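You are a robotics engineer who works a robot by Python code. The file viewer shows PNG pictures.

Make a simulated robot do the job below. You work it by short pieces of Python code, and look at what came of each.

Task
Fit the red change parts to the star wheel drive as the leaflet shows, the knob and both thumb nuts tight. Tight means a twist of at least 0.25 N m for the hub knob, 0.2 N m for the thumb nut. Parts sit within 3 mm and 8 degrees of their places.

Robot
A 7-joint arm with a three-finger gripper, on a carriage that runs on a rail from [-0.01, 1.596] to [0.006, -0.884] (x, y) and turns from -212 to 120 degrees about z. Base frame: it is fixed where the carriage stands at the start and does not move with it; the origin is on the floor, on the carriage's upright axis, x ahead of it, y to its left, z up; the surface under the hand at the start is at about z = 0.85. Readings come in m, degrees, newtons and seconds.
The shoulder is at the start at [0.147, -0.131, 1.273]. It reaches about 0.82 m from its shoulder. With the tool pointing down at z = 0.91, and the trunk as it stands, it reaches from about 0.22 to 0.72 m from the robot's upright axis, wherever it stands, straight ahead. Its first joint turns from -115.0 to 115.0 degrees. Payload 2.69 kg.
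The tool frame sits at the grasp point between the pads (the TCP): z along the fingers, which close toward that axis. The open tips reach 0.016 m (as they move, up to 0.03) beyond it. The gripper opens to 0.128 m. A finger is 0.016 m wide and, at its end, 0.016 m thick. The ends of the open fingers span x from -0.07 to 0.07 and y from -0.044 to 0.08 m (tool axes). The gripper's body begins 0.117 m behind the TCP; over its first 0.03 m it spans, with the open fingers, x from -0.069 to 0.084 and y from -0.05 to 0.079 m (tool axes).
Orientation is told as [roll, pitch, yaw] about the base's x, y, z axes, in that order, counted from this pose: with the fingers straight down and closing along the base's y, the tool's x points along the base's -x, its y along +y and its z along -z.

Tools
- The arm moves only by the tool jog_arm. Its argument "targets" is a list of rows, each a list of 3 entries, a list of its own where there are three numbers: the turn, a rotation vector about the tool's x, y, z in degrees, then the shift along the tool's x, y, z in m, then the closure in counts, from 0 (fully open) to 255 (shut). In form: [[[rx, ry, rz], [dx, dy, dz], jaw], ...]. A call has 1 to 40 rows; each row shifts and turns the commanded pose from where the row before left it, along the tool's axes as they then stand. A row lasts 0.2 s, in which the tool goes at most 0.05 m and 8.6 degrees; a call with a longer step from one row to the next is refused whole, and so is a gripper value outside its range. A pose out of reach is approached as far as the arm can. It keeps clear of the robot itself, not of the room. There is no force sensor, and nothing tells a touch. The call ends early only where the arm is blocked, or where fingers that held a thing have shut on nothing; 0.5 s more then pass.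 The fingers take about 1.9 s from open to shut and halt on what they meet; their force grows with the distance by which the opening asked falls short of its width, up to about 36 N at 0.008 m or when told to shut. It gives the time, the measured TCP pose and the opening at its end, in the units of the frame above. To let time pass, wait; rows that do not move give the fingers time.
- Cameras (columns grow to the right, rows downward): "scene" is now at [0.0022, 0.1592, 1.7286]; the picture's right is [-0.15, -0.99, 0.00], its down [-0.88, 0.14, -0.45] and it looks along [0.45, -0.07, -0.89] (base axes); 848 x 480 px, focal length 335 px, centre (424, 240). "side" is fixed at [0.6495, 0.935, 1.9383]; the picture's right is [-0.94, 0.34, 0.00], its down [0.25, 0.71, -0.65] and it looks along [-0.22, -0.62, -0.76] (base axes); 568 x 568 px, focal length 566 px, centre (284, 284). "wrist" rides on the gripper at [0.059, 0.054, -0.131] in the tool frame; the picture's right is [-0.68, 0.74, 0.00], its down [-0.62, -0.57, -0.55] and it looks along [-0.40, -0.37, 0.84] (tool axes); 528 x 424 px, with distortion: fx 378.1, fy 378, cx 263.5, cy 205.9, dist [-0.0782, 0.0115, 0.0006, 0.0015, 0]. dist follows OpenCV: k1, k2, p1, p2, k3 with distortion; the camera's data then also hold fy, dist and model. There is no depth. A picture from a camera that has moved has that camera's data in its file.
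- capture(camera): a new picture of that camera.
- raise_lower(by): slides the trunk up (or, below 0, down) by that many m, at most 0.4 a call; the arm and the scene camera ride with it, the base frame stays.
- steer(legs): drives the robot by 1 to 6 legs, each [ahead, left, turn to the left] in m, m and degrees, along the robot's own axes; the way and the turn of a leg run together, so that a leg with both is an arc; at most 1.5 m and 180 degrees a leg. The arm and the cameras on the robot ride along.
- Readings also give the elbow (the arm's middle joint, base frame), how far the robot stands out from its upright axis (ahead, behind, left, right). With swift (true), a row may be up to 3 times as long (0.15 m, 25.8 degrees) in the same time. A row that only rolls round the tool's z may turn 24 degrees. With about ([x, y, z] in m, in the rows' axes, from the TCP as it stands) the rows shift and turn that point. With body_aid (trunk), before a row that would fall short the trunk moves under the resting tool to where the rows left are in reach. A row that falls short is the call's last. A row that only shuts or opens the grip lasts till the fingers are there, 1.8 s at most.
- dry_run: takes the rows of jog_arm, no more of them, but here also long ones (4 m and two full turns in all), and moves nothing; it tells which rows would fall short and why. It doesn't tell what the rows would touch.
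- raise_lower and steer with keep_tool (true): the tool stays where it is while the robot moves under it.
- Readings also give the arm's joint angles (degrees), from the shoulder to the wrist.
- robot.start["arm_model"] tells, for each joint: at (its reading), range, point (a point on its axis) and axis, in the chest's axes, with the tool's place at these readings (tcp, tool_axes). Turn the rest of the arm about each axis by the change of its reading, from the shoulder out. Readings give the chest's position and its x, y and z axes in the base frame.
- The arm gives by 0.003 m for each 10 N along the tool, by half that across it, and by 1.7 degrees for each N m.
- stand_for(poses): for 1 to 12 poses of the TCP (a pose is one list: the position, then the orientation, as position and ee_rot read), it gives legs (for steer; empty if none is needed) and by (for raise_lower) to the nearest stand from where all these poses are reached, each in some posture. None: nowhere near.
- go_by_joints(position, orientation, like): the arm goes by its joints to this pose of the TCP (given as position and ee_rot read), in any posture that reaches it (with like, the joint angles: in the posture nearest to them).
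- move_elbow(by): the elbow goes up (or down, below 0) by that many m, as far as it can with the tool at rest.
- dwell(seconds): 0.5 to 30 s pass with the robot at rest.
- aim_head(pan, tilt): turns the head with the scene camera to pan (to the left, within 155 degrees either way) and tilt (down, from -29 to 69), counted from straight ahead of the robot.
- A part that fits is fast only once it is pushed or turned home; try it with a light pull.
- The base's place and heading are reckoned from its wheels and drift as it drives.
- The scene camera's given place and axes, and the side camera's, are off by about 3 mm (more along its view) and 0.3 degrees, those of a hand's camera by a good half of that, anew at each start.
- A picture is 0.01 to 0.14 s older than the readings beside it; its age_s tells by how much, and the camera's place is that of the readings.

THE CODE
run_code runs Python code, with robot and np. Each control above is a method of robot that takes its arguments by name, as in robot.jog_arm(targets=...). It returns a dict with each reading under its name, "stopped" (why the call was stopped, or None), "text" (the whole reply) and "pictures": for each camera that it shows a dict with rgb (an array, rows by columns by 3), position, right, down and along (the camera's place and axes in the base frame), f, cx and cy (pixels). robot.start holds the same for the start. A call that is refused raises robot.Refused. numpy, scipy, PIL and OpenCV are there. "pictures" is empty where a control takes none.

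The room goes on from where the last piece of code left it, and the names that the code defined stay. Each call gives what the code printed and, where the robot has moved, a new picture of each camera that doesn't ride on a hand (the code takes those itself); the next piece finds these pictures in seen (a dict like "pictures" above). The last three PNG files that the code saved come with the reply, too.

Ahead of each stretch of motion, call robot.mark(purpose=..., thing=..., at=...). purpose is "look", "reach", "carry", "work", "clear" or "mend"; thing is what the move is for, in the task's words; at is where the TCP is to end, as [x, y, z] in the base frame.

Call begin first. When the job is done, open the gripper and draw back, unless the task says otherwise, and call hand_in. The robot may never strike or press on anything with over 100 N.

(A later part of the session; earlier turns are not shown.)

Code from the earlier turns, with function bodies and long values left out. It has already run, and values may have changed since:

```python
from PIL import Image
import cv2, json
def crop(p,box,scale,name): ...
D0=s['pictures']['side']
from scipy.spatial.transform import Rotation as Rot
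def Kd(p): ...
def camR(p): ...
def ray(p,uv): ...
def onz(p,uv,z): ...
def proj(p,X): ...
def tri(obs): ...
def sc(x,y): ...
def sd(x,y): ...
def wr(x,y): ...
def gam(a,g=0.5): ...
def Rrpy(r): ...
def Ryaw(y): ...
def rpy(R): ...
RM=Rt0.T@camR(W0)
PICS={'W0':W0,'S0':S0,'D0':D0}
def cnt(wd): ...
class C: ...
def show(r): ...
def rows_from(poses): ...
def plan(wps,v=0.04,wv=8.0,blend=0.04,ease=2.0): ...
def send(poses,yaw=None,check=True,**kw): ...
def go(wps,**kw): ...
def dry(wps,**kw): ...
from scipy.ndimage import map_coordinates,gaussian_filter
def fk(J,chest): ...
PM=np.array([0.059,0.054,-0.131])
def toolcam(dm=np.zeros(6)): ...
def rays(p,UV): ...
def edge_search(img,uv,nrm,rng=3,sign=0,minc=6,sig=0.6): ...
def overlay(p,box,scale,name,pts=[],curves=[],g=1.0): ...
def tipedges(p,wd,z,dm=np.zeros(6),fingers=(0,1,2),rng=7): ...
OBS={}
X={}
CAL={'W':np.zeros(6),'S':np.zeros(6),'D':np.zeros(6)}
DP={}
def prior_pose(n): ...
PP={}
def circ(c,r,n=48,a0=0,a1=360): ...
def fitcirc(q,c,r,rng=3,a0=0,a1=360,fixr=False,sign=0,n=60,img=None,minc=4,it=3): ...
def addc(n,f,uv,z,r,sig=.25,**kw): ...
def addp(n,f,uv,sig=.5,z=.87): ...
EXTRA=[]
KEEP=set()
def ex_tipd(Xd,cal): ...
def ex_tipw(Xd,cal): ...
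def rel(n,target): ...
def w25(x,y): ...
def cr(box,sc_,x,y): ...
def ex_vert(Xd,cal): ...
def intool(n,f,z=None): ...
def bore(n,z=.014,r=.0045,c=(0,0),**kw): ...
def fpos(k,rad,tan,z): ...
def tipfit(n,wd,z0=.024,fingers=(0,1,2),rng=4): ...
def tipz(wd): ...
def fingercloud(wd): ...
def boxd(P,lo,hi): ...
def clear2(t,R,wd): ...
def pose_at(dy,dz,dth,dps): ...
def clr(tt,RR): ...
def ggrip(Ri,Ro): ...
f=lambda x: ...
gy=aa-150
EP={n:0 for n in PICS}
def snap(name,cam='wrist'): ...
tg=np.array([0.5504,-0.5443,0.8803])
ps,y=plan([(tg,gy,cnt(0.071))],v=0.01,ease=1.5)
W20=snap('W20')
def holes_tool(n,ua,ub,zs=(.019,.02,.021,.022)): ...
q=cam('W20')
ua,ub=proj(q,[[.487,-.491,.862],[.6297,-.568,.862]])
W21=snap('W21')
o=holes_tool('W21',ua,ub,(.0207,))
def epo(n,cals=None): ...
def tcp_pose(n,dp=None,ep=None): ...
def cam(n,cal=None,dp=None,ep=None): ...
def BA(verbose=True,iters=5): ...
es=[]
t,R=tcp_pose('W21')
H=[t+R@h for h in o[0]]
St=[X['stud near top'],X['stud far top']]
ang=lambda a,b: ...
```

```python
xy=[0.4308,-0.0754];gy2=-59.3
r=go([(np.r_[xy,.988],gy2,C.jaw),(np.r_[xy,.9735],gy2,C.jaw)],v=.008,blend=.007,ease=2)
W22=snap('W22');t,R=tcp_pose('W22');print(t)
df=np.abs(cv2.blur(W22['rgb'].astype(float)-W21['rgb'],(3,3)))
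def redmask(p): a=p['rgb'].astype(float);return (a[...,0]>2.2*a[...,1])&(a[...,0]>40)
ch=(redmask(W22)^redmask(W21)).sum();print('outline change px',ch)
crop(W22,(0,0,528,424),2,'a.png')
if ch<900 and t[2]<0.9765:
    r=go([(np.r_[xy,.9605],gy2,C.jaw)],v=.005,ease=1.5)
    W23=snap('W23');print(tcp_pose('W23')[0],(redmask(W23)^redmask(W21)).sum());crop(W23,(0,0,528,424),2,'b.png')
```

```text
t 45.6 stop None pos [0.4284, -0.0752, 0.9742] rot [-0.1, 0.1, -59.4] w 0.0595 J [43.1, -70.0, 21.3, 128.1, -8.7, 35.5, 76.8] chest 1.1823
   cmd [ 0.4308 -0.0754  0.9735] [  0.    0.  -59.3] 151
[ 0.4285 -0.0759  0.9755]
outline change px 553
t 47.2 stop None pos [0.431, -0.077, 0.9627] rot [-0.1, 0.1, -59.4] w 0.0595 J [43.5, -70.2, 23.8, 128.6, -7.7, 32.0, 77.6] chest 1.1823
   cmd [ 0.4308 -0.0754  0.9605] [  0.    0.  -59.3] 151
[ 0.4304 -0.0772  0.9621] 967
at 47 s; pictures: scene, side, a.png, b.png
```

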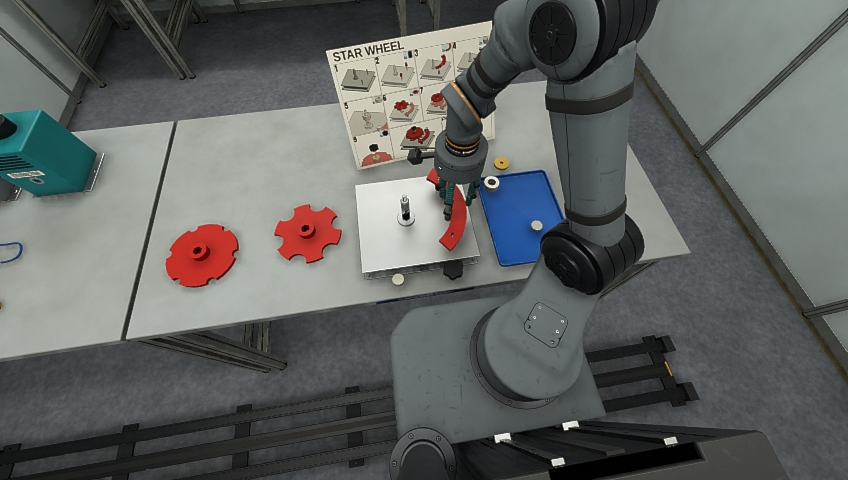

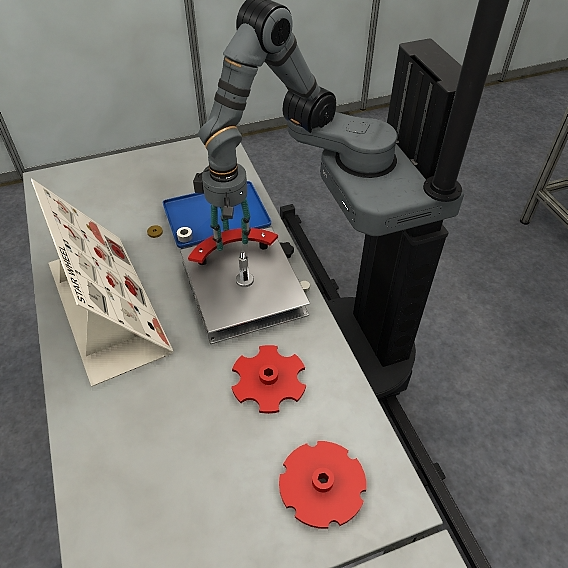

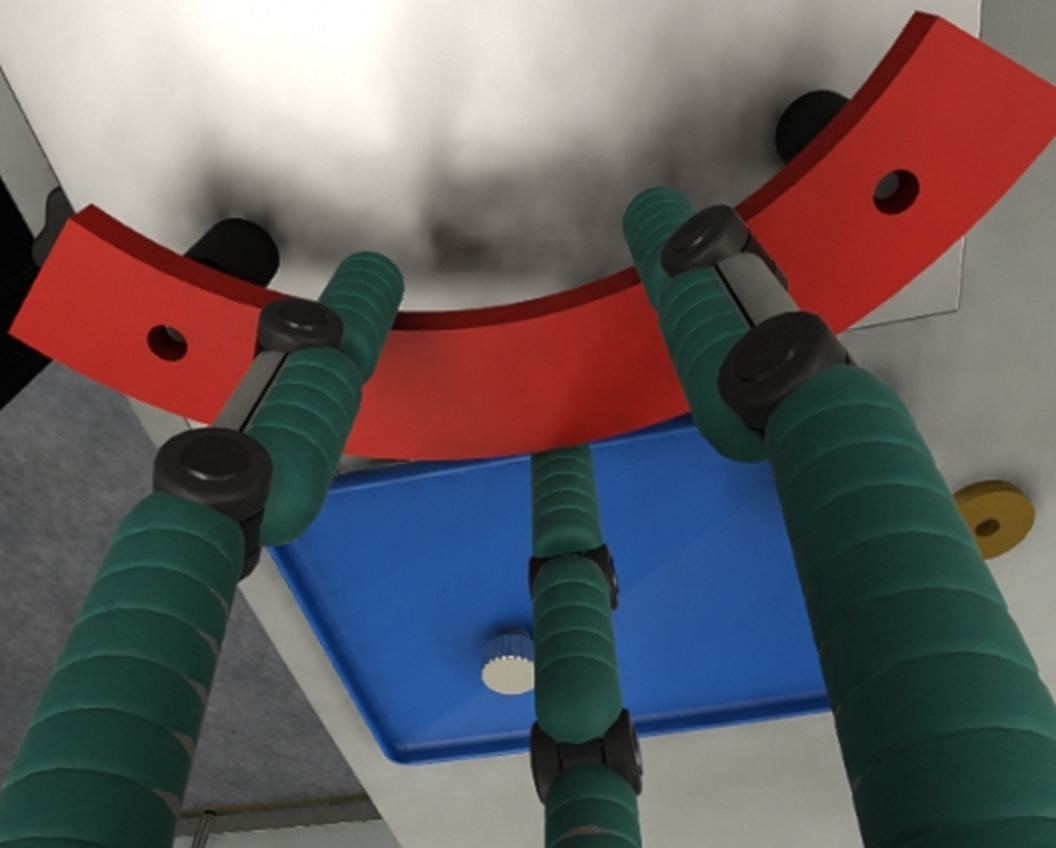

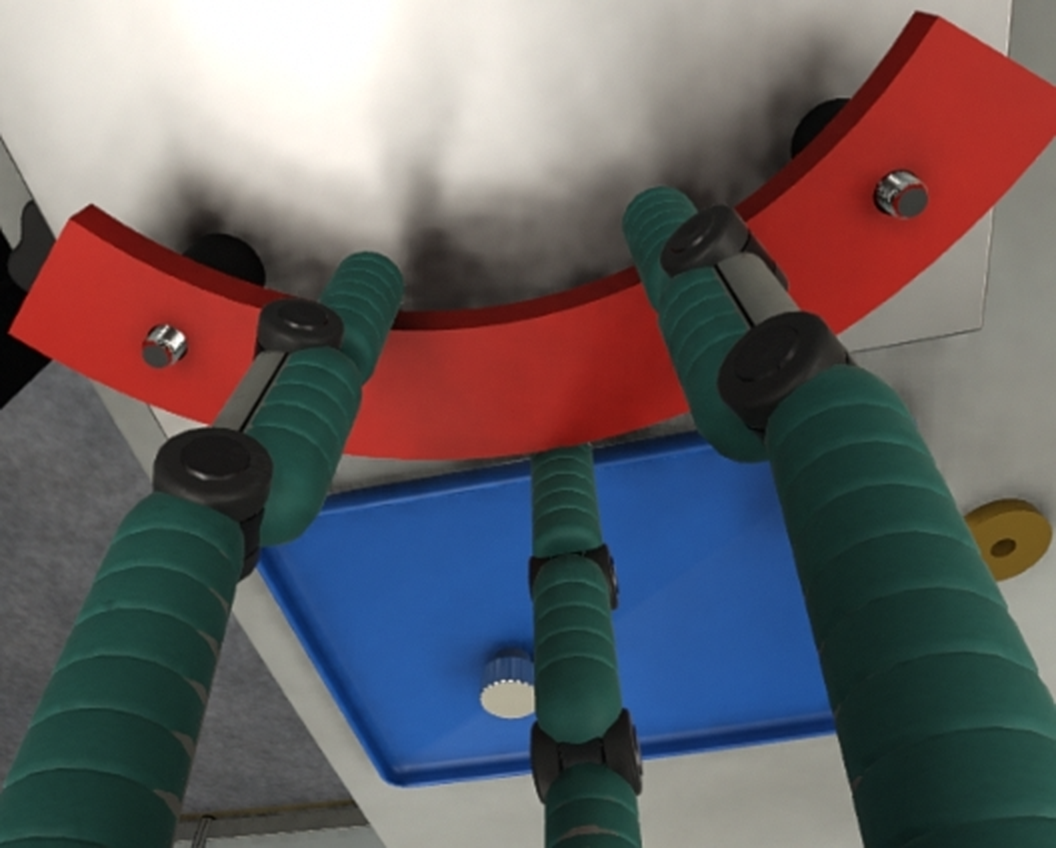

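```python
robot.mark(purpose='clear',thing='red guide',at=(C.p+[0,0,.04]).tolist())
r=send([(C.p.copy(),C.R,cnt(0.07))])
N1=X['nut tray']
robot.mark(purpose='reach',thing='first thumb nut',at=[N1[0],N1[1],0.891])
r=go([(C.p+[0,0,.04],gy2,C.jaw),([N1[0]+.003,N1[1]+.01,.975],45,cnt(.044)),([N1[0],N1[1],.92],55,cnt(.042))],blend=[.02,.04],wv=8.5)
W24=snap('W24');crop(W24,(0,0,528,424),2,'a.png')
q=cam('W24');print(fitcirc(q,N1,.0135,sign=-1,rng=4)[:2],N1,tcp_pose('W24')[0])
D24=snap('D24','side');crop(gam(D0['rgb'],.6),(218,190,242,214),30,'b.png');crop(gam(W21['rgb'],.6),(230,272,275,320),16,'c.png')
```

```text
t 47.7 stop None pos [0.4309, -0.0772, 0.9627] rot [-0.1, 0.1, -59.4] w 0.0691 J [43.5, -70.2, 23.8, 128.7, -7.6, 32.0, 77.5] chest 1.1824
   cmd [ 0.4308 -0.0754  0.9605] [  0.    0.  -59.3] 116
t 51.7 stop None pos [0.3771, -0.2882, 0.9208] rot [0.2, 0.0, 55.0] w 0.0415 J [75.1, -67.2, 30.5, 132.2, -4.9, 20.1, -68.1] chest 1.1837
   cmd [ 0.3766 -0.288   0.92  ] [ 0.  0. 55.] 171
(array([ 0.3769, -0.2882,  0.8781]), np.float64(0.013673705363379406)) [ 0.3766 -0.288   0.8781] [ 0.3771 -0.2888  0.9216]
at 52 s; pictures: scene, side, a.png, b.png, c.png
```

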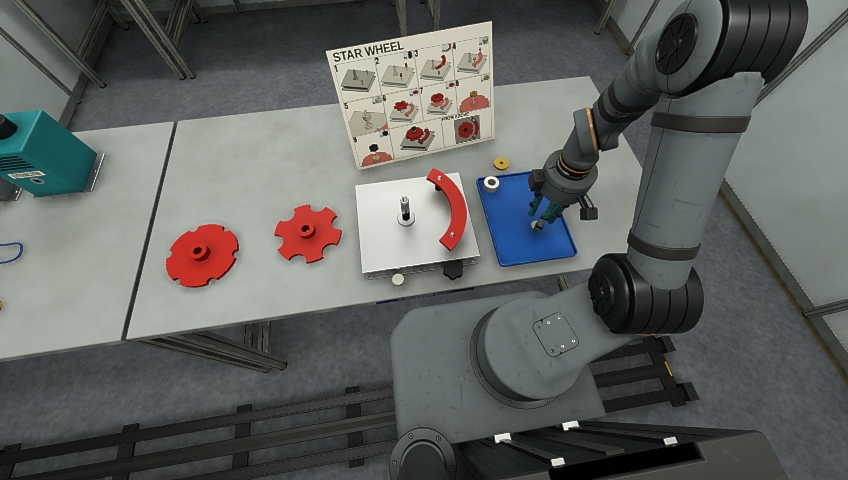

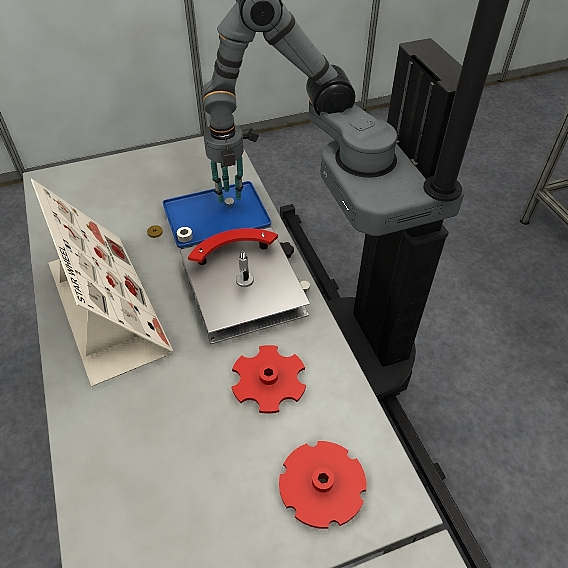

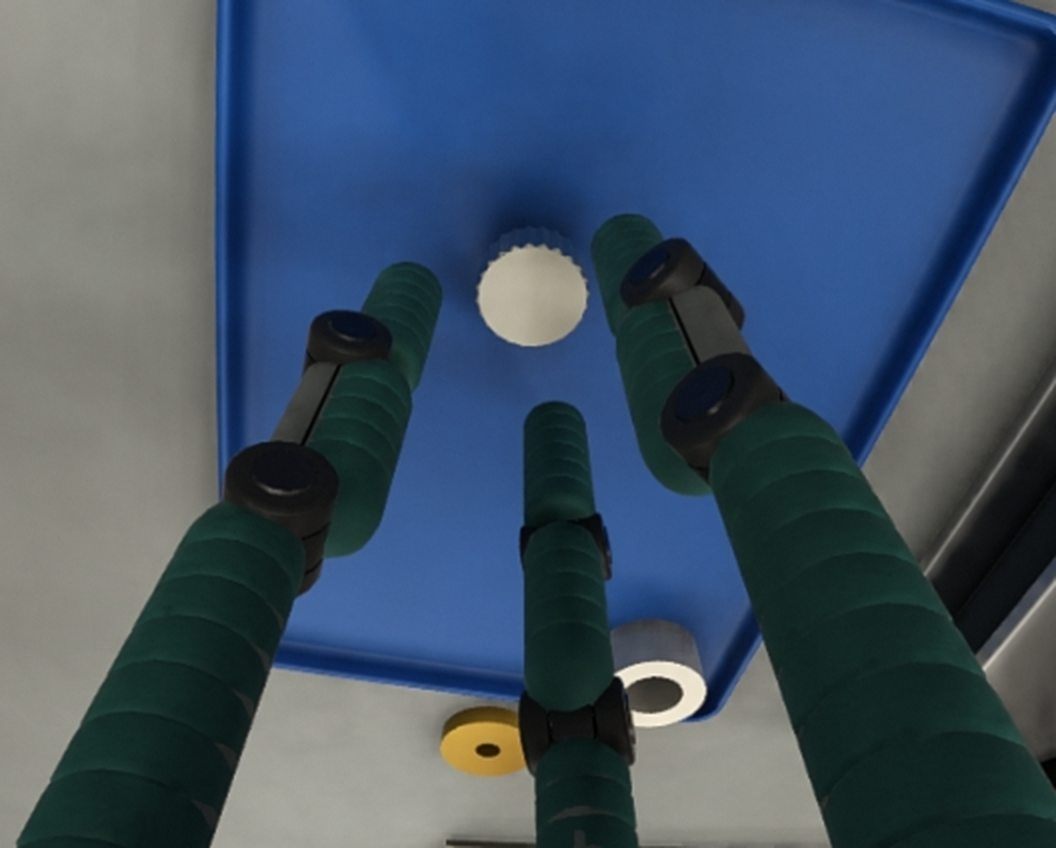

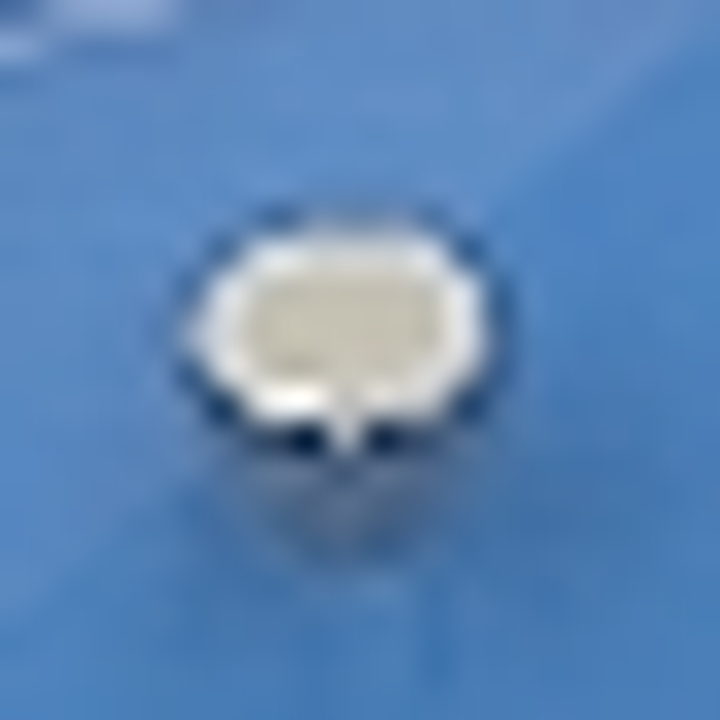

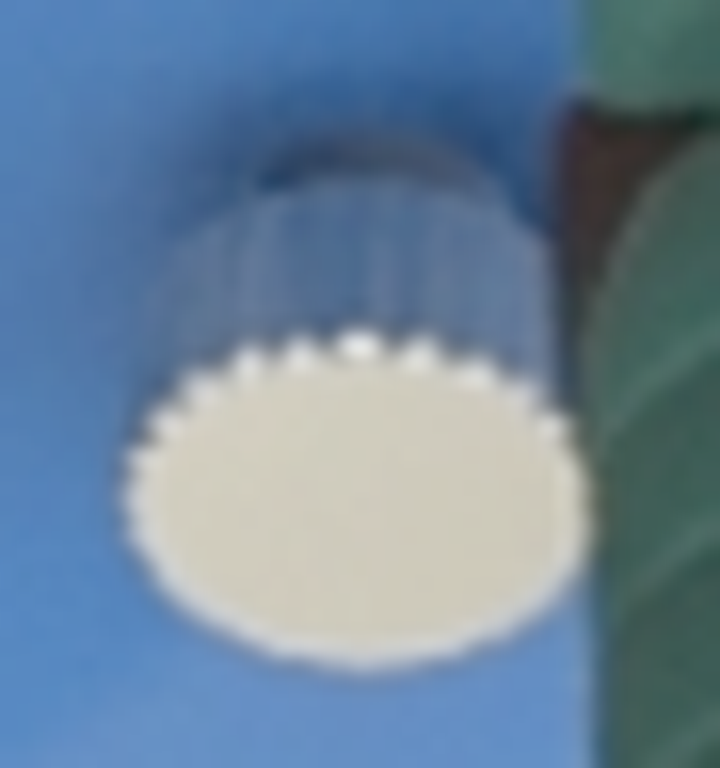

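```python
q=cam('W21')
for z in(.852,.854,.856):print('stem r if bottom at',z,np.linalg.norm((onz(q,cr((230,272),16,368,130),z)-N1)[:2]),np.linalg.norm((onz(q,cr((230,272),16,255,185),z)-N1)[:2]))
for z in(.862,.864,.866):print('head r',z,np.linalg.norm((onz(q,cr((230,272),16,365,175),z)-N1)[:2]))
tg=np.array([0.3764,-0.2875,0.888])
ps,y=plan([(tg,60,cnt(0.038))],v=0.015,ease=1.5)
ps.append((tg,Ryaw(60),cnt(0.021)))
r=send(ps,y)
W25=snap('W25');t=tcp_pose('W25')[0];nz=t[2]-N1[2];print(nz);bore('W25',nz,.0136,sign=-1,a0=110,a1=400)
if 0.024<r['gripper_width']<0.03:
    SF=X['stud far top'];robot.mark(purpose='carry',thing='first thumb nut',at=[SF[0],SF[1],0.98])
    r=go([(tg+[.004,.004,.1],85,C.jaw),([SF[0],SF[1]-.012,1.028],165,C.jaw),([SF[0],SF[1],1.022],170,C.jaw)],blend=.06,wv=8.5)
    W26=snap('W26');crop(W26,(0,0,528,424),2,'a.png');crop(gam(W26['rgb'],.8),(215,90,315,220),8,'b.png')
```

```text
stem r if bottom at 0.852 0.006175305870262882 0.007325422571974366
stem r if bottom at 0.854 0.008135814431110203 0.00781337377077867
stem r if bottom at 0.856 0.010096815140899714 0.008742671388614842
head r 0.862 0.012200872644351927
head r 0.864 0.014190544548919206
head r 0.866 0.01618038105287347
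t 54.0 stop None pos [0.375, -0.2871, 0.8884] rot [0.2, 0.1, 60.0] w 0.0263 J [75.7, -68.1, 37.1, 132.0, -3.0, 12.9, -71.0] chest 1.1836
   cmd [ 0.3764 -0.2875  0.888 ] [ 0.  0. 60.] 213
0.010669350585667758
W25 held [0.0005 0.0002 0.0107] 0.01359 0.12 44
t 57.7 stop None pos [0.5115, -0.0561, 1.0219] rot [-0.1, 0.1, 170.1] w 0.0263 J [41.8, -65.4, 26.7, 103.0, -15.6, 58.5, -162.2] chest 1.1836
   cmd [ 0.5115 -0.0576  1.022 ] [  0.   0. 170.] 213
at 58 s; pictures: scene, side, a.png, b.png
```

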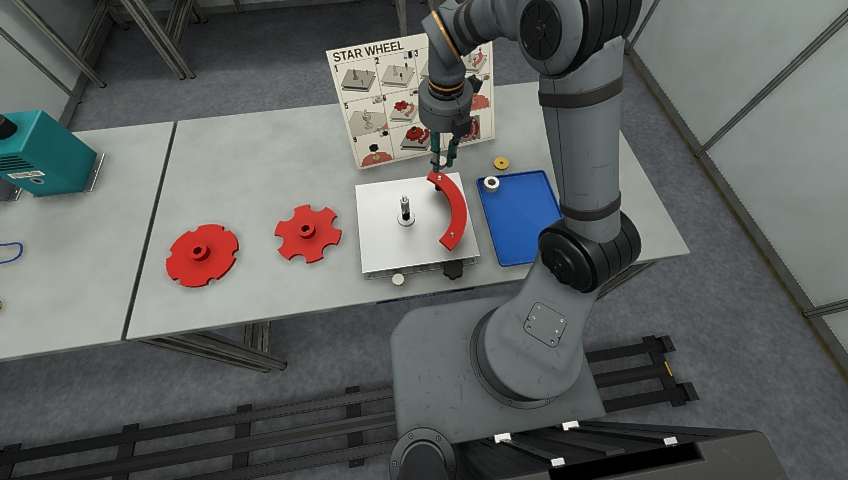

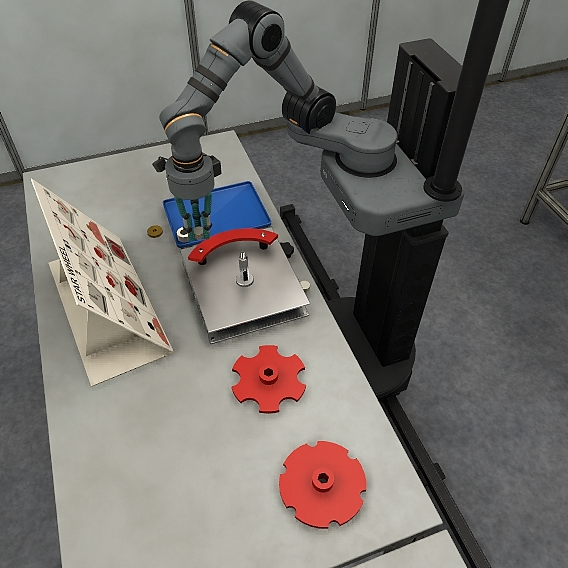

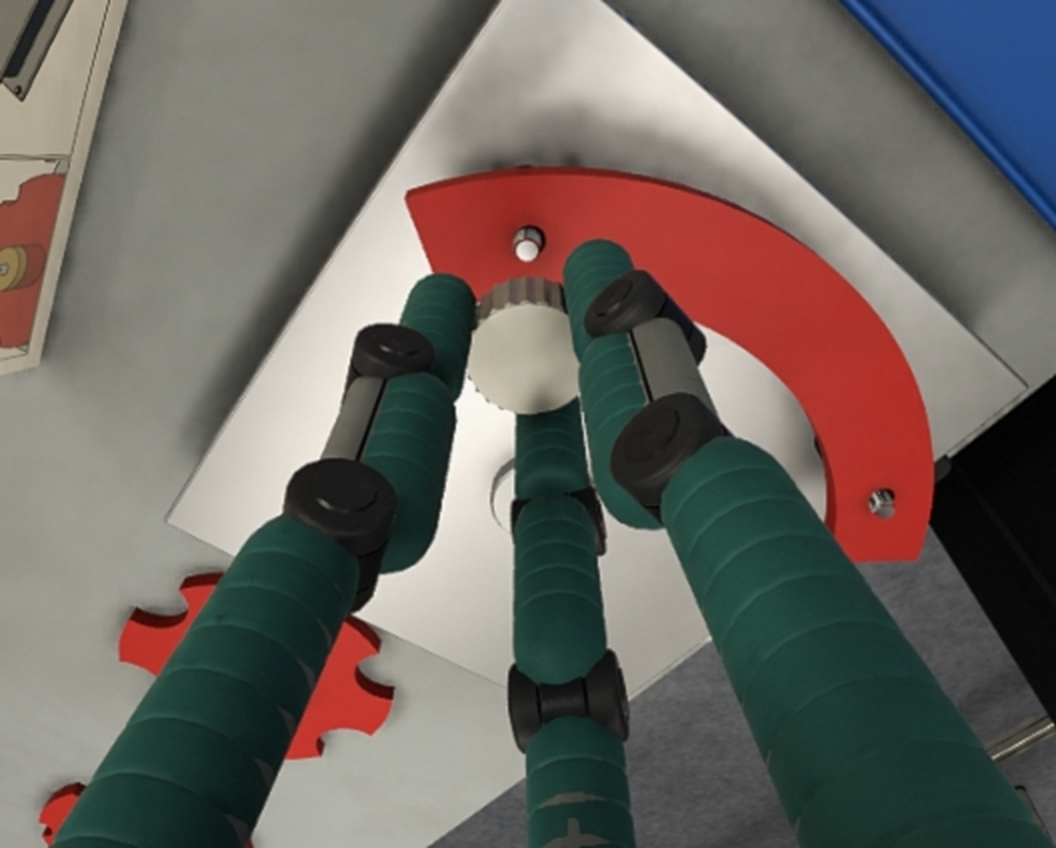

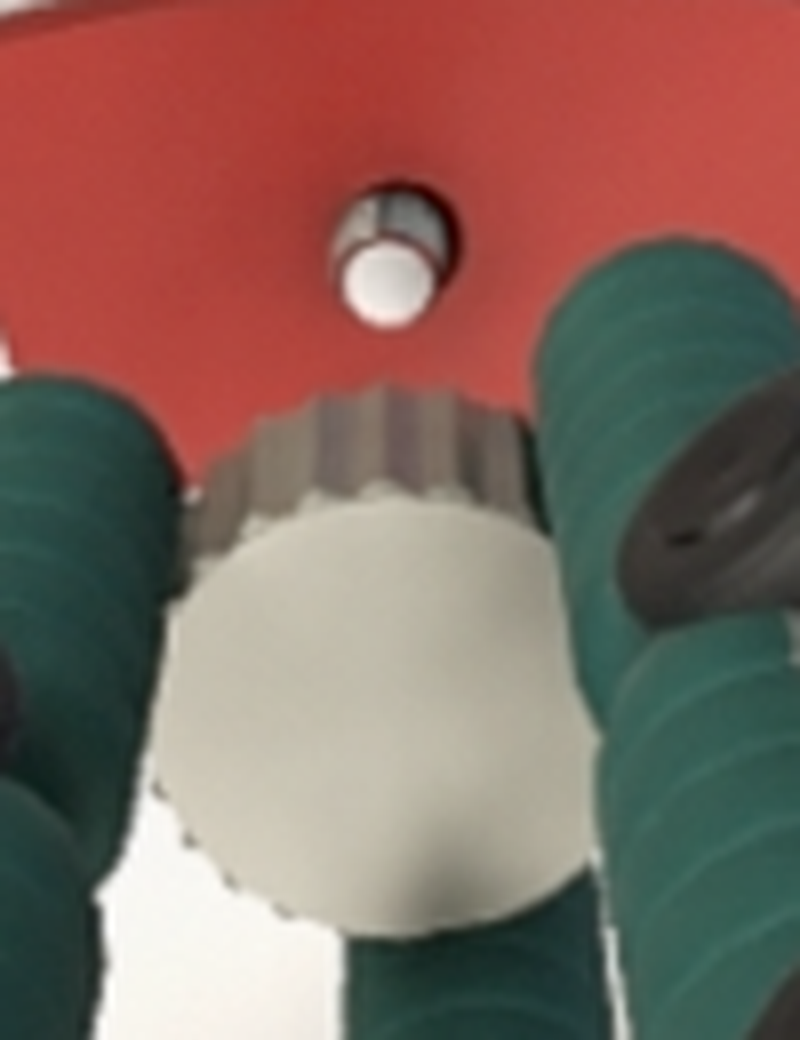

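```python
addc('W26','stud far top',None,.947,.003,sign=-1,rng=2.5)
addp('W26','c near right',wr(1025,386),.5);addp('W26','c far left',wr(167,519),.5)
addc('W24','nut tray',None,.878,.0135,sign=-1);addc('W24','washer',None,.859,.0054,sign=1,rng=2)
BA(['stud far top','stud near top','stud far bot','nut tray'])
t,R=tcp_pose('W26');print(t,rpy(R),intool('W26','stud far top'))
nh=bore('W26',.011,.0131,sign=-1,a0=200,a1=245,fixr=True)[0]
nh=bore('W25',.011,.0136,sign=-1,a0=110,a1=400)[0]
SF=X['stud far top'];tg=rel('W26',SF+[0,0,.035-.002]);print(tg)
```

```text
W26 stud far top [ 0.5112 -0.0561  0.9476] r 0.0030 res 0.05 n 60
W24 nut tray [ 0.3769 -0.2882  0.8781] r 0.0137 res 0.11 n 60
W24 washer [ 0.6011 -0.2583  0.8596] r 0.0053 res 0.01 n 60
chi2 79.0 n 130
W [0.88 0.13 0.33] [ 0.099 -0.188 -0.055] sd [0.23 0.23 0.35]
E1 [-0.51 -0.53  0.01] [-0. -0.  0.] sd [0.43 0.6  0.1 ]
nut tray         [ 0.3768 -0.2879  0.8781] [0.29 0.28 0.53] 10 {}
stud far bot     [ 0.5114 -0.0574  0.901 ] [0.31 0.26 0.57] 5 {}
stud far top     [ 0.5113 -0.0574  0.9479] [0.31 0.26 0.51] 5 {}
stud near top    [ 0.3491 -0.0587  0.9479] [0.26 0.25 0.5 ] 6 {}
[ 0.5103 -0.0577  1.0231] [ -0.1613   0.1164 170.1354] [ 0.0007 -0.0003  0.0752]
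W26 held [ 0.0003 -0.0006  0.011 ] 0.0131 0.11 46
W25 held [0.0003 0.0002 0.011 ] 0.01363 0.11 44
[ 0.5124 -0.0573  0.9798]
at 58 s; pictures: none, as the robot has not moved
```

```python
xy=np.array([0.5122,-0.0571])
r=go([(np.r_[xy,.9797],170,C.jaw)],v=.012,ease=2.5)
W27=snap('W27');t,R=tcp_pose('W27');print(t)
bore('W27',.011,.0136,sign=-1,a0=110,a1=400);bore('W26',.011,.0136,sign=-1,a0=-10,a1=80,fixr=True);bore('W27',.011,.0136,sign=-1,a0=-10,a1=80,fixr=True)
crop(W27,(0,0,528,424),2,'a.png')
```

```text
t 59.5 stop None pos [0.5116, -0.0578, 0.9804] rot [0.0, 0.0, 170.0] w 0.0263 J [42.9, -66.6, 32.2, 105.2, -12.9, 49.6, -159.4] chest 1.1836
   cmd [ 0.5122 -0.0571  0.9797] [  0.   0. 170.] 213
[ 0.5104 -0.0578  0.9811]
W27 held [0.0004 0.0007 0.011 ] 0.01367 0.52 40
W26 held [0.0004 0.     0.011 ] 0.0136 0.12 49
W27 held [0.0004 0.     0.011 ] 0.0136 0.2 45
at 59 s; pictures: scene, side, a.png
```

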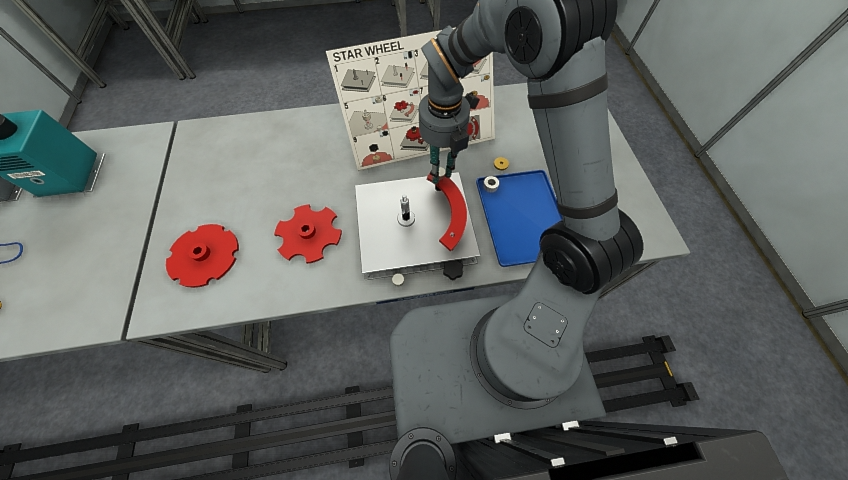

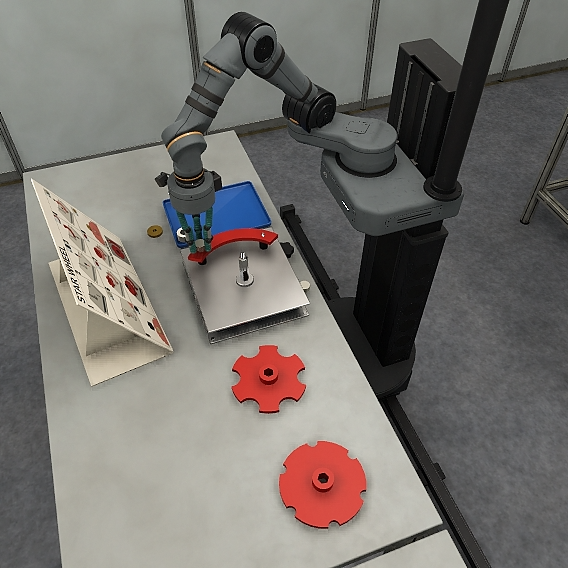

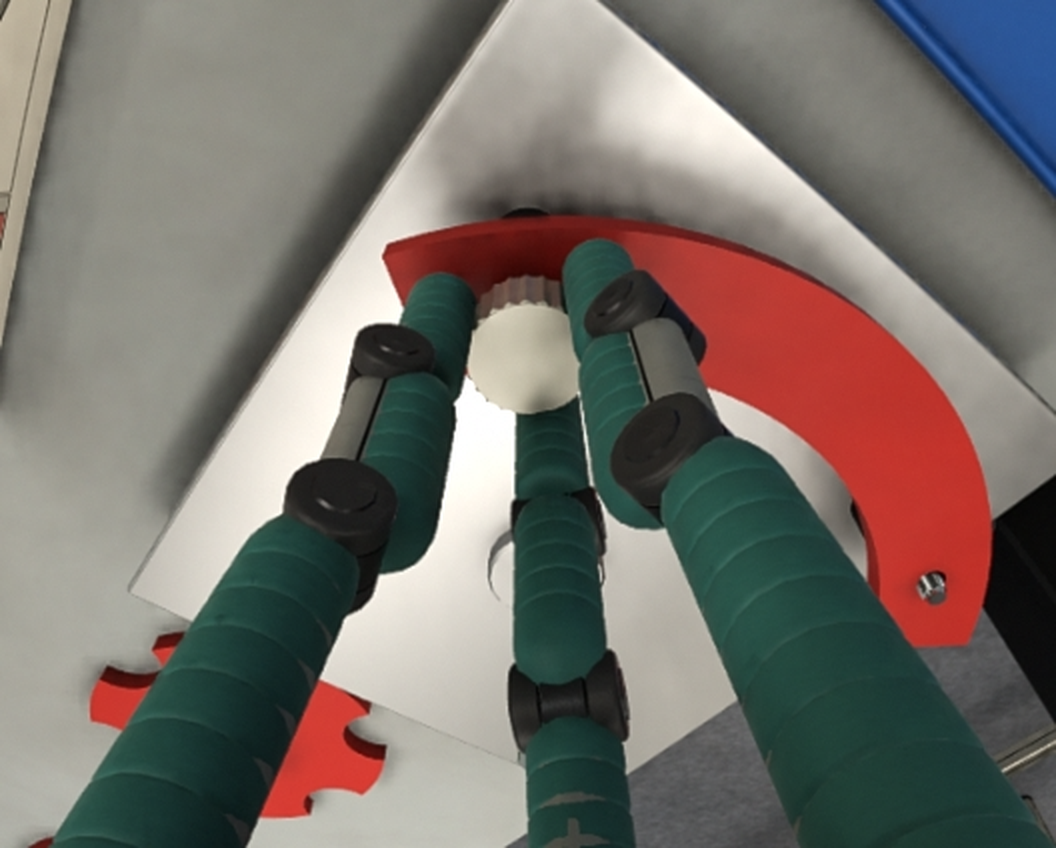

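```python
def turn(dy,dz=0,jaw=None,step=22,pre=[],post=[],front=False):
    jaw=C.jaw if jaw is None else jaw
    n=int(np.ceil(abs(dy)/step))+1;w_=np.ones(n);w_[0]=w_[-1]=.5;f=np.cumsum(w_)/w_.sum()
    fz=np.minimum(1,.5*np.minimum(1,f*6)+.5*f) if front else f
    ps=[(C.p.copy(),C.R,j) for j in pre]+[(C.p+[0,0,dz*b],Ryaw(C.yaw+dy*a),jaw) for a,b in zip(f,fz)]
    ps+=[(ps[-1][0],ps[-1][1],j) for j in post]
    return send(ps,C.yaw+dy)
def lag(n):
    t,R=tcp_pose(n);p,Rc,_=PICS[n]['cmd'];rv=Rot.from_matrix(R@Rc.T).as_rotvec(degrees=True);print(n,'tcp',t,'off mm',((t-p)*1e3).round(1),'lag',rv.round(2));return rv[2]
robot.mark(purpose='work',thing='first thumb nut',at=[xy[0],xy[1],0.9765])
r=turn(-320,-0.0035,jaw=207,front=True)
W28=snap('W28');lag('W27');lag('W28');crop(W28,(0,0,528,424),2,'a.png')
```

```text
t 63.1 stop None pos [0.5114, -0.0582, 0.9786] rot [-0.1, 0.2, -149.8] w 0.0263 J [40.8, -64.2, 31.3, 106.9, -12.5, 48.4, 160.4] chest 1.1816
   cmd [ 0.5122 -0.0571  0.9762] [   0.    0. -150.] 207
W27 tcp [ 0.5104 -0.0578  0.9811] off mm [-1.8 -0.7  1.4] lag [0.05 0.03 0.04]
W28 tcp [ 0.5104 -0.0585  0.9792] off mm [-1.8 -1.4  3. ] lag [ 0.17 -0.14  0.2 ]
at 63 s; pictures: scene, side, a.png
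```

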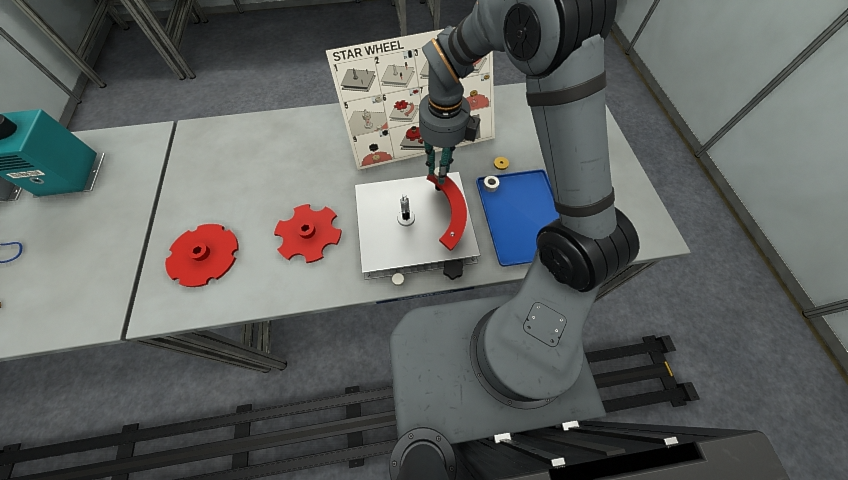

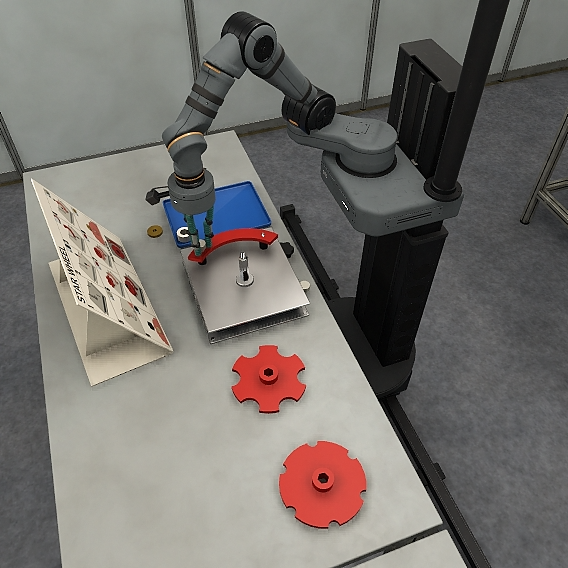

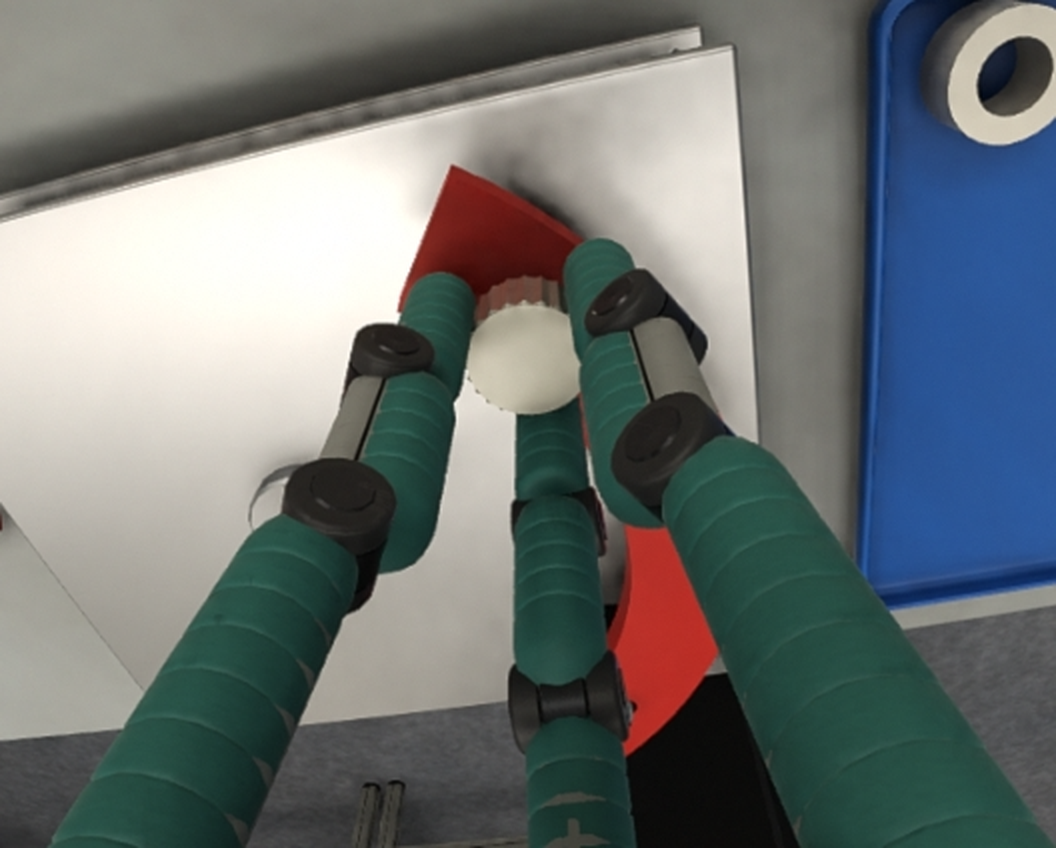

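```python
def strip(ns,box,sc_,name,g=.8):
    Image.fromarray(np.hstack([np.array(Image.fromarray(gam(PICS[n]['rgb'],g)).crop(box).resize((int((box[2]-box[0])*sc_),int((box[3]-box[1])*sc_)),Image.LANCZOS)) for n in ns])).save(name)
strip(['W27','W28'],(225,125,300,215),10,'a.png')
addp('W28','c far right',wr(733,48),.6);addc('W28','collar',None,.876,.02,sign=-1,rng=3,a0=20,a1=200,fixr=True,sig=.4)
addp('W27','c far left',wr(131,592),.5);addc('W27','stud near top',None,.947,.003,sign=0,rng=1.5,sig=.6,fixr=True)
X['gc']=onz(cam('W26'),wr(406,199),.9415)
addp('W26','gc',wr(406,199),.5);addp('W27','gc',wr(384,256),.5)
BA(['gc','collar']);lag('W27');lag('W28')
```

```text
W28 collar [ 0.5246 -0.2084  0.8762] r 0.0200 res 0.08 n 60
W27 stud near top [ 0.3489 -0.0594  0.9479] r 0.0030 res 0.45 n 38
chi2 91.6 n 139
W [0.99 0.14 0.26] [ 0.1   -0.195 -0.044] sd [0.23 0.23 0.35]
E1 [-0.31 -0.33  0.  ] [-0.     0.     0.005] sd [0.41 0.59 0.1 ]
collar           [ 0.5262 -0.2061  0.8782] [0.37 0.48 0.8 ] 6 {}
gc               [ 0.5468 -0.0473  0.943 ] [0.58 2.37 6.06] 2 {}
W27 tcp [ 0.5109 -0.0575  0.9812] off mm [-1.3 -0.4  1.5] lag [0.04 0.03 0.01]
W28 tcp [ 0.5112 -0.0576  0.9788] off mm [-1.  -0.5  2.6] lag [ 0.19 -0.15  0.22]
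at 63 s; pictures: a.png
```

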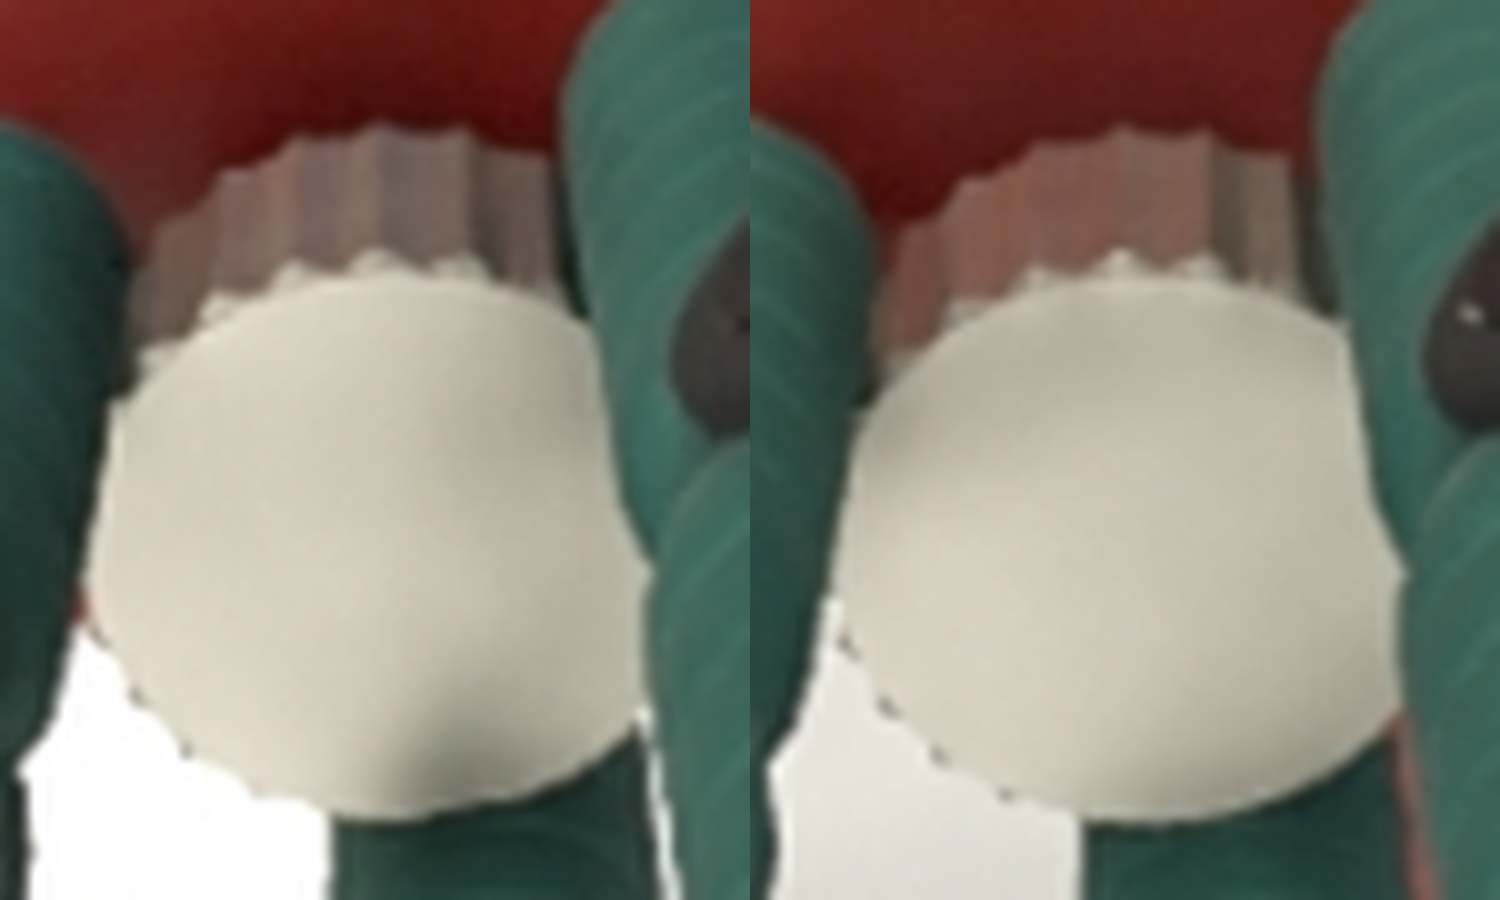

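```python
r=turn(320,+0.0012,jaw=cnt(.034),pre=[cnt(.034)],post=[207])
W29=snap('W29');lag('W29')
r=turn(-320,-0.0013)
W30=snap('W30');lag('W30');strip(['W29','W30'],(225,125,300,215),10,'a.png')
```

```text
t 67.8 stop None pos [0.5116, -0.0581, 0.9785] rot [-0.2, -0.1, 170.2] w 0.0267 J [42.9, -66.5, 32.3, 105.1, -12.8, 49.7, -159.8] chest 1.182
   cmd [ 0.5122 -0.0571  0.9774] [  0.   0. 170.] 207
W29 tcp [ 0.511  -0.0581  0.9787] off mm [-1.2 -1.   1.3] lag [0.15 0.09 0.23]
t 71.4 stop None pos [0.5106, -0.0585, 0.9772] rot [0.0, 0.1, -150.0] w 0.0267 J [42.2, -65.9, 32.2, 105.8, -12.8, 48.8, 160.9] chest 1.183
   cmd [ 0.5122 -0.0571  0.9761] [   0.    0. -150.] 207
W30 tcp [ 0.5101 -0.0585  0.9777] off mm [-2.1 -1.4  1.6] lag [ 0.03 -0.07  0.03]
at 71 s; pictures: scene, side, a.png
```

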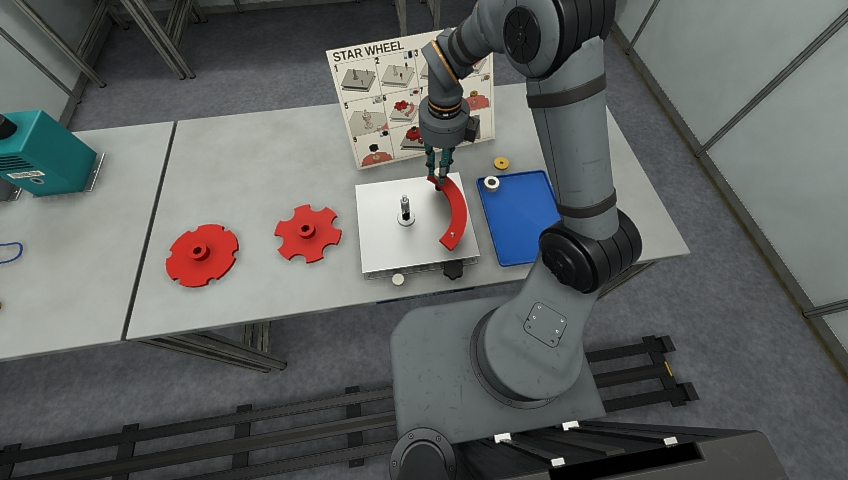

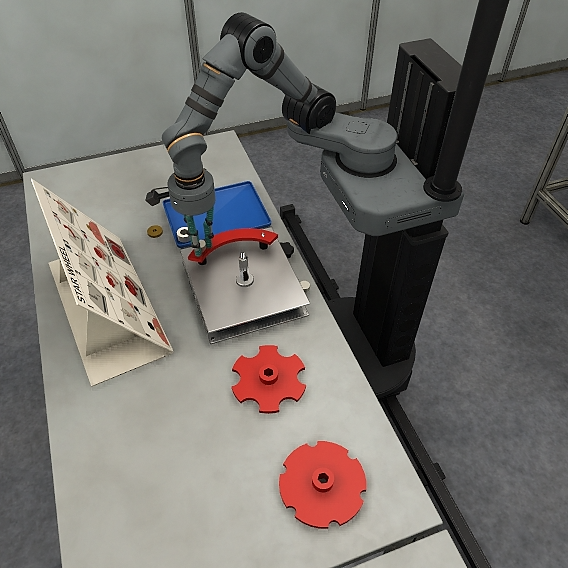

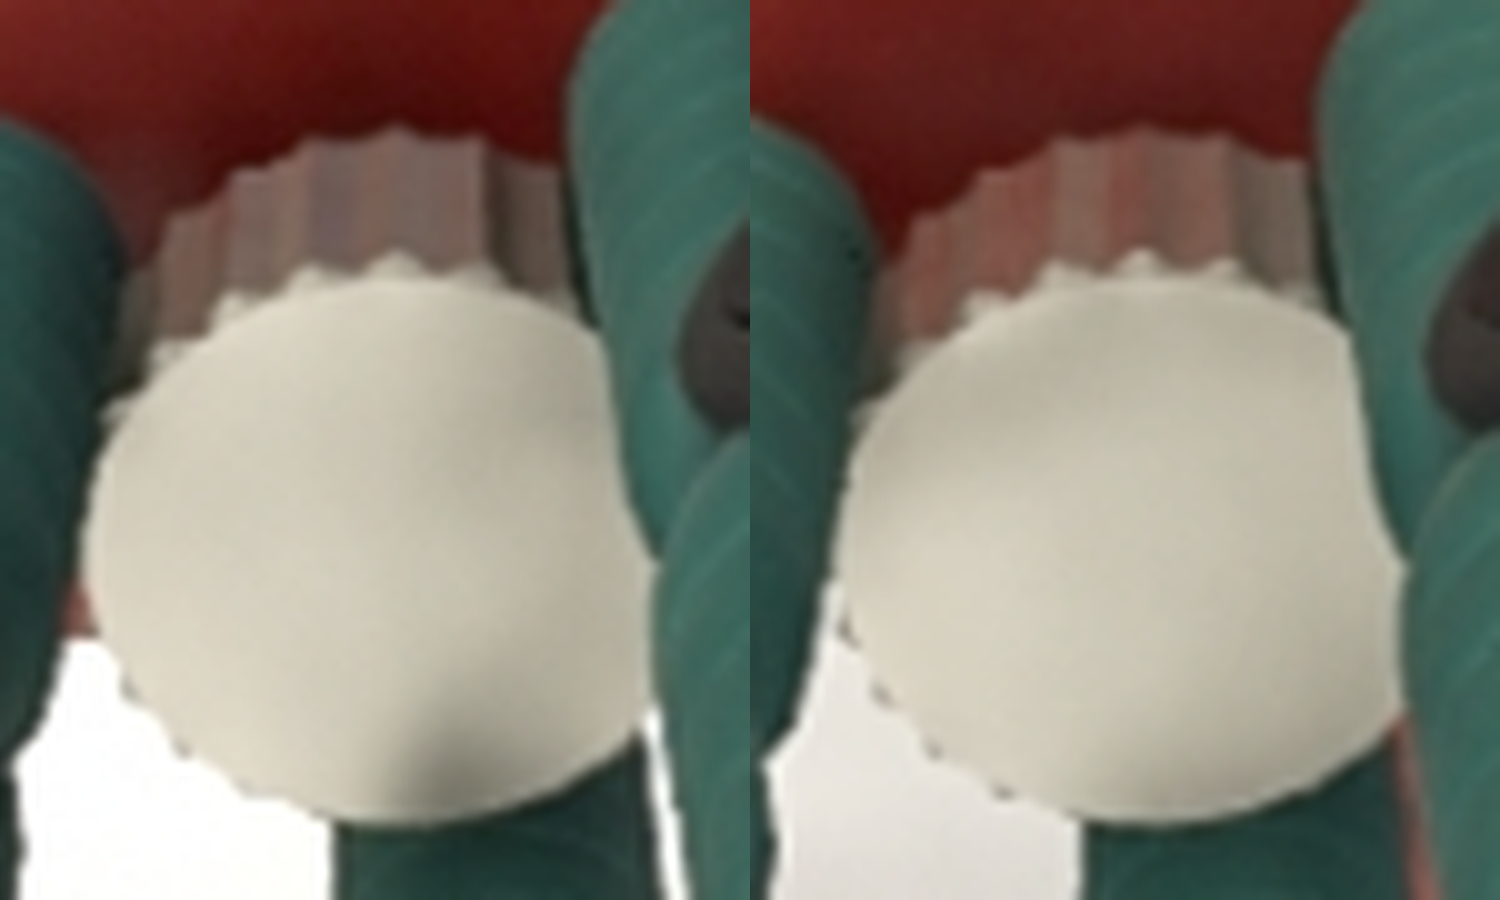

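```python
def knurl(n,z=.011,N=20,c=(.0004,0)):
    tc=toolcam(CAL['W']);a=np.linspace(-2,70,145);im=gaussian_filter(PICS[n]['rgb'][...,1].astype(float),.5);pr=0
    for rr in(.0131,.0134,.0137,.014):
        uv=proj(tc,circ([c[0],c[1],z],rr,145,-2,70));pr=pr+map_coordinates(im,[uv[:,1],uv[:,0]],order=3)
    A=np.c_[np.cos(np.radians(a)*N),np.sin(np.radians(a)*N),np.vander((a-34)/36,4)];x,rs,_,_=np.linalg.lstsq(A,pr,rcond=None)
    return np.degrees(np.arctan2(x[1],x[0]))/N,np.hypot(*x[:2]),np.sqrt(rs[0]/len(a))
for N in(18,20,22,24):print(N,[np.round(knurl(n,N=N),1).tolist() for n in('W27','W28','W29','W30')])
def dheight(n1,n2):
    a,b=[cv2.cvtColor(PICS[n]['rgb'],cv2.COLOR_RGB2GRAY) for n in(n1,n2)];return a,b
a,b=dheight('W28','W30');pts=np.float32([wr(733,48),wr(453,168),wr(1014,76)]).reshape(-1,1,2)
p2,_,_=cv2.calcOpticalFlowPyrLK(a,b,pts,None,winSize=(15,15),maxLevel=2);print((p2-pts)[:,0])
r=turn(320,0,jaw=cnt(.034),pre=[cnt(.034)],post=[207])
W31=snap('W31');lag('W31');k0=knurl('W31')[0];print(k0)
for i,dy in enumerate((-110,-105,-105)):
    r=turn(dy,-0.0004);n='W32_%d'%i;snap(n);l=lag(n);k=knurl(n)[0];dk=(k-k0+9)%18-9;print('knurl',k,dk);k0=k
    if l>.4 or abs(dk)>2.5:break
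strip(['W31',n],(225,125,300,215),10,'a.png')
```

```text
18 [[-6.7, 17.9, 44.5], [-9.4, 7.3, 45.4], [-5.3, 10.9, 64.3], [-7.2, 19.5, 55.2]]
20 [[2.7, 5.4, 45.9], [1.3, 10.4, 45.2], [-7.2, 17.9, 63.6], [-7.0, 18.6, 55.4]]
22 [[7.7, 35.4, 39.0], [5.1, 34.6, 38.7], [-5.5, 52.2, 53.6], [-5.7, 46.9, 46.6]]
24 [[-5.2, 59.9, 20.2], [-7.2, 57.5, 22.8], [-2.9, 84.1, 27.8], [-3.0, 73.8, 24.5]]
[[ 0.563  -0.3023]
 [-0.0614  0.3481]
 [ 0.779  -0.8615]]
t 75.9 stop None pos [0.5111, -0.0584, 0.9774] rot [0.2, -0.1, 170.1] w 0.0267 J [44.2, -68.2, 33.2, 103.8, -13.3, 50.4, -159.3] chest 1.1826
   cmd [ 0.5122 -0.0571  0.9761] [  0.   0. 170.] 207
W31 tcp [ 0.5105 -0.0583  0.9776] off mm [-1.7 -1.2  1.5] lag [-0.13  0.14  0.15]
1.7769049055310966
t 77.5 stop None pos [0.5109, -0.0588, 0.977] rot [0.1, 0.1, 59.8] w 0.0267 J [44.0, -67.8, 33.1, 104.0, -13.1, 50.3, -49.2] chest 1.183
   cmd [ 0.5122 -0.0571  0.9757] [ 0.  0. 60.] 207
W32_0 tcp [ 0.5112 -0.0581  0.9779] off mm [-1.  -1.   2.2] lag [-0.07  0.2  -0.22]
knurl 3.398157206357505 1.6212523008264093
t 79.1 stop None pos [0.512, -0.0567, 0.976] rot [-0.3, 0.1, -45.1] w 0.0267 J [43.2, -67.1, 33.1, 104.4, -13.1, 50.0, 55.9] chest 1.1831
   cmd [ 0.5122 -0.0571  0.9753] [  0.   0. -45.] 207
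W32_1 tcp [ 0.5113 -0.0576  0.9769] off mm [-0.9 -0.5  1.6] lag [-0.12  0.36 -0.12]
knurl -6.688268858311318 7.913573935331179
at 79 s; pictures: scene, side, a.png
```

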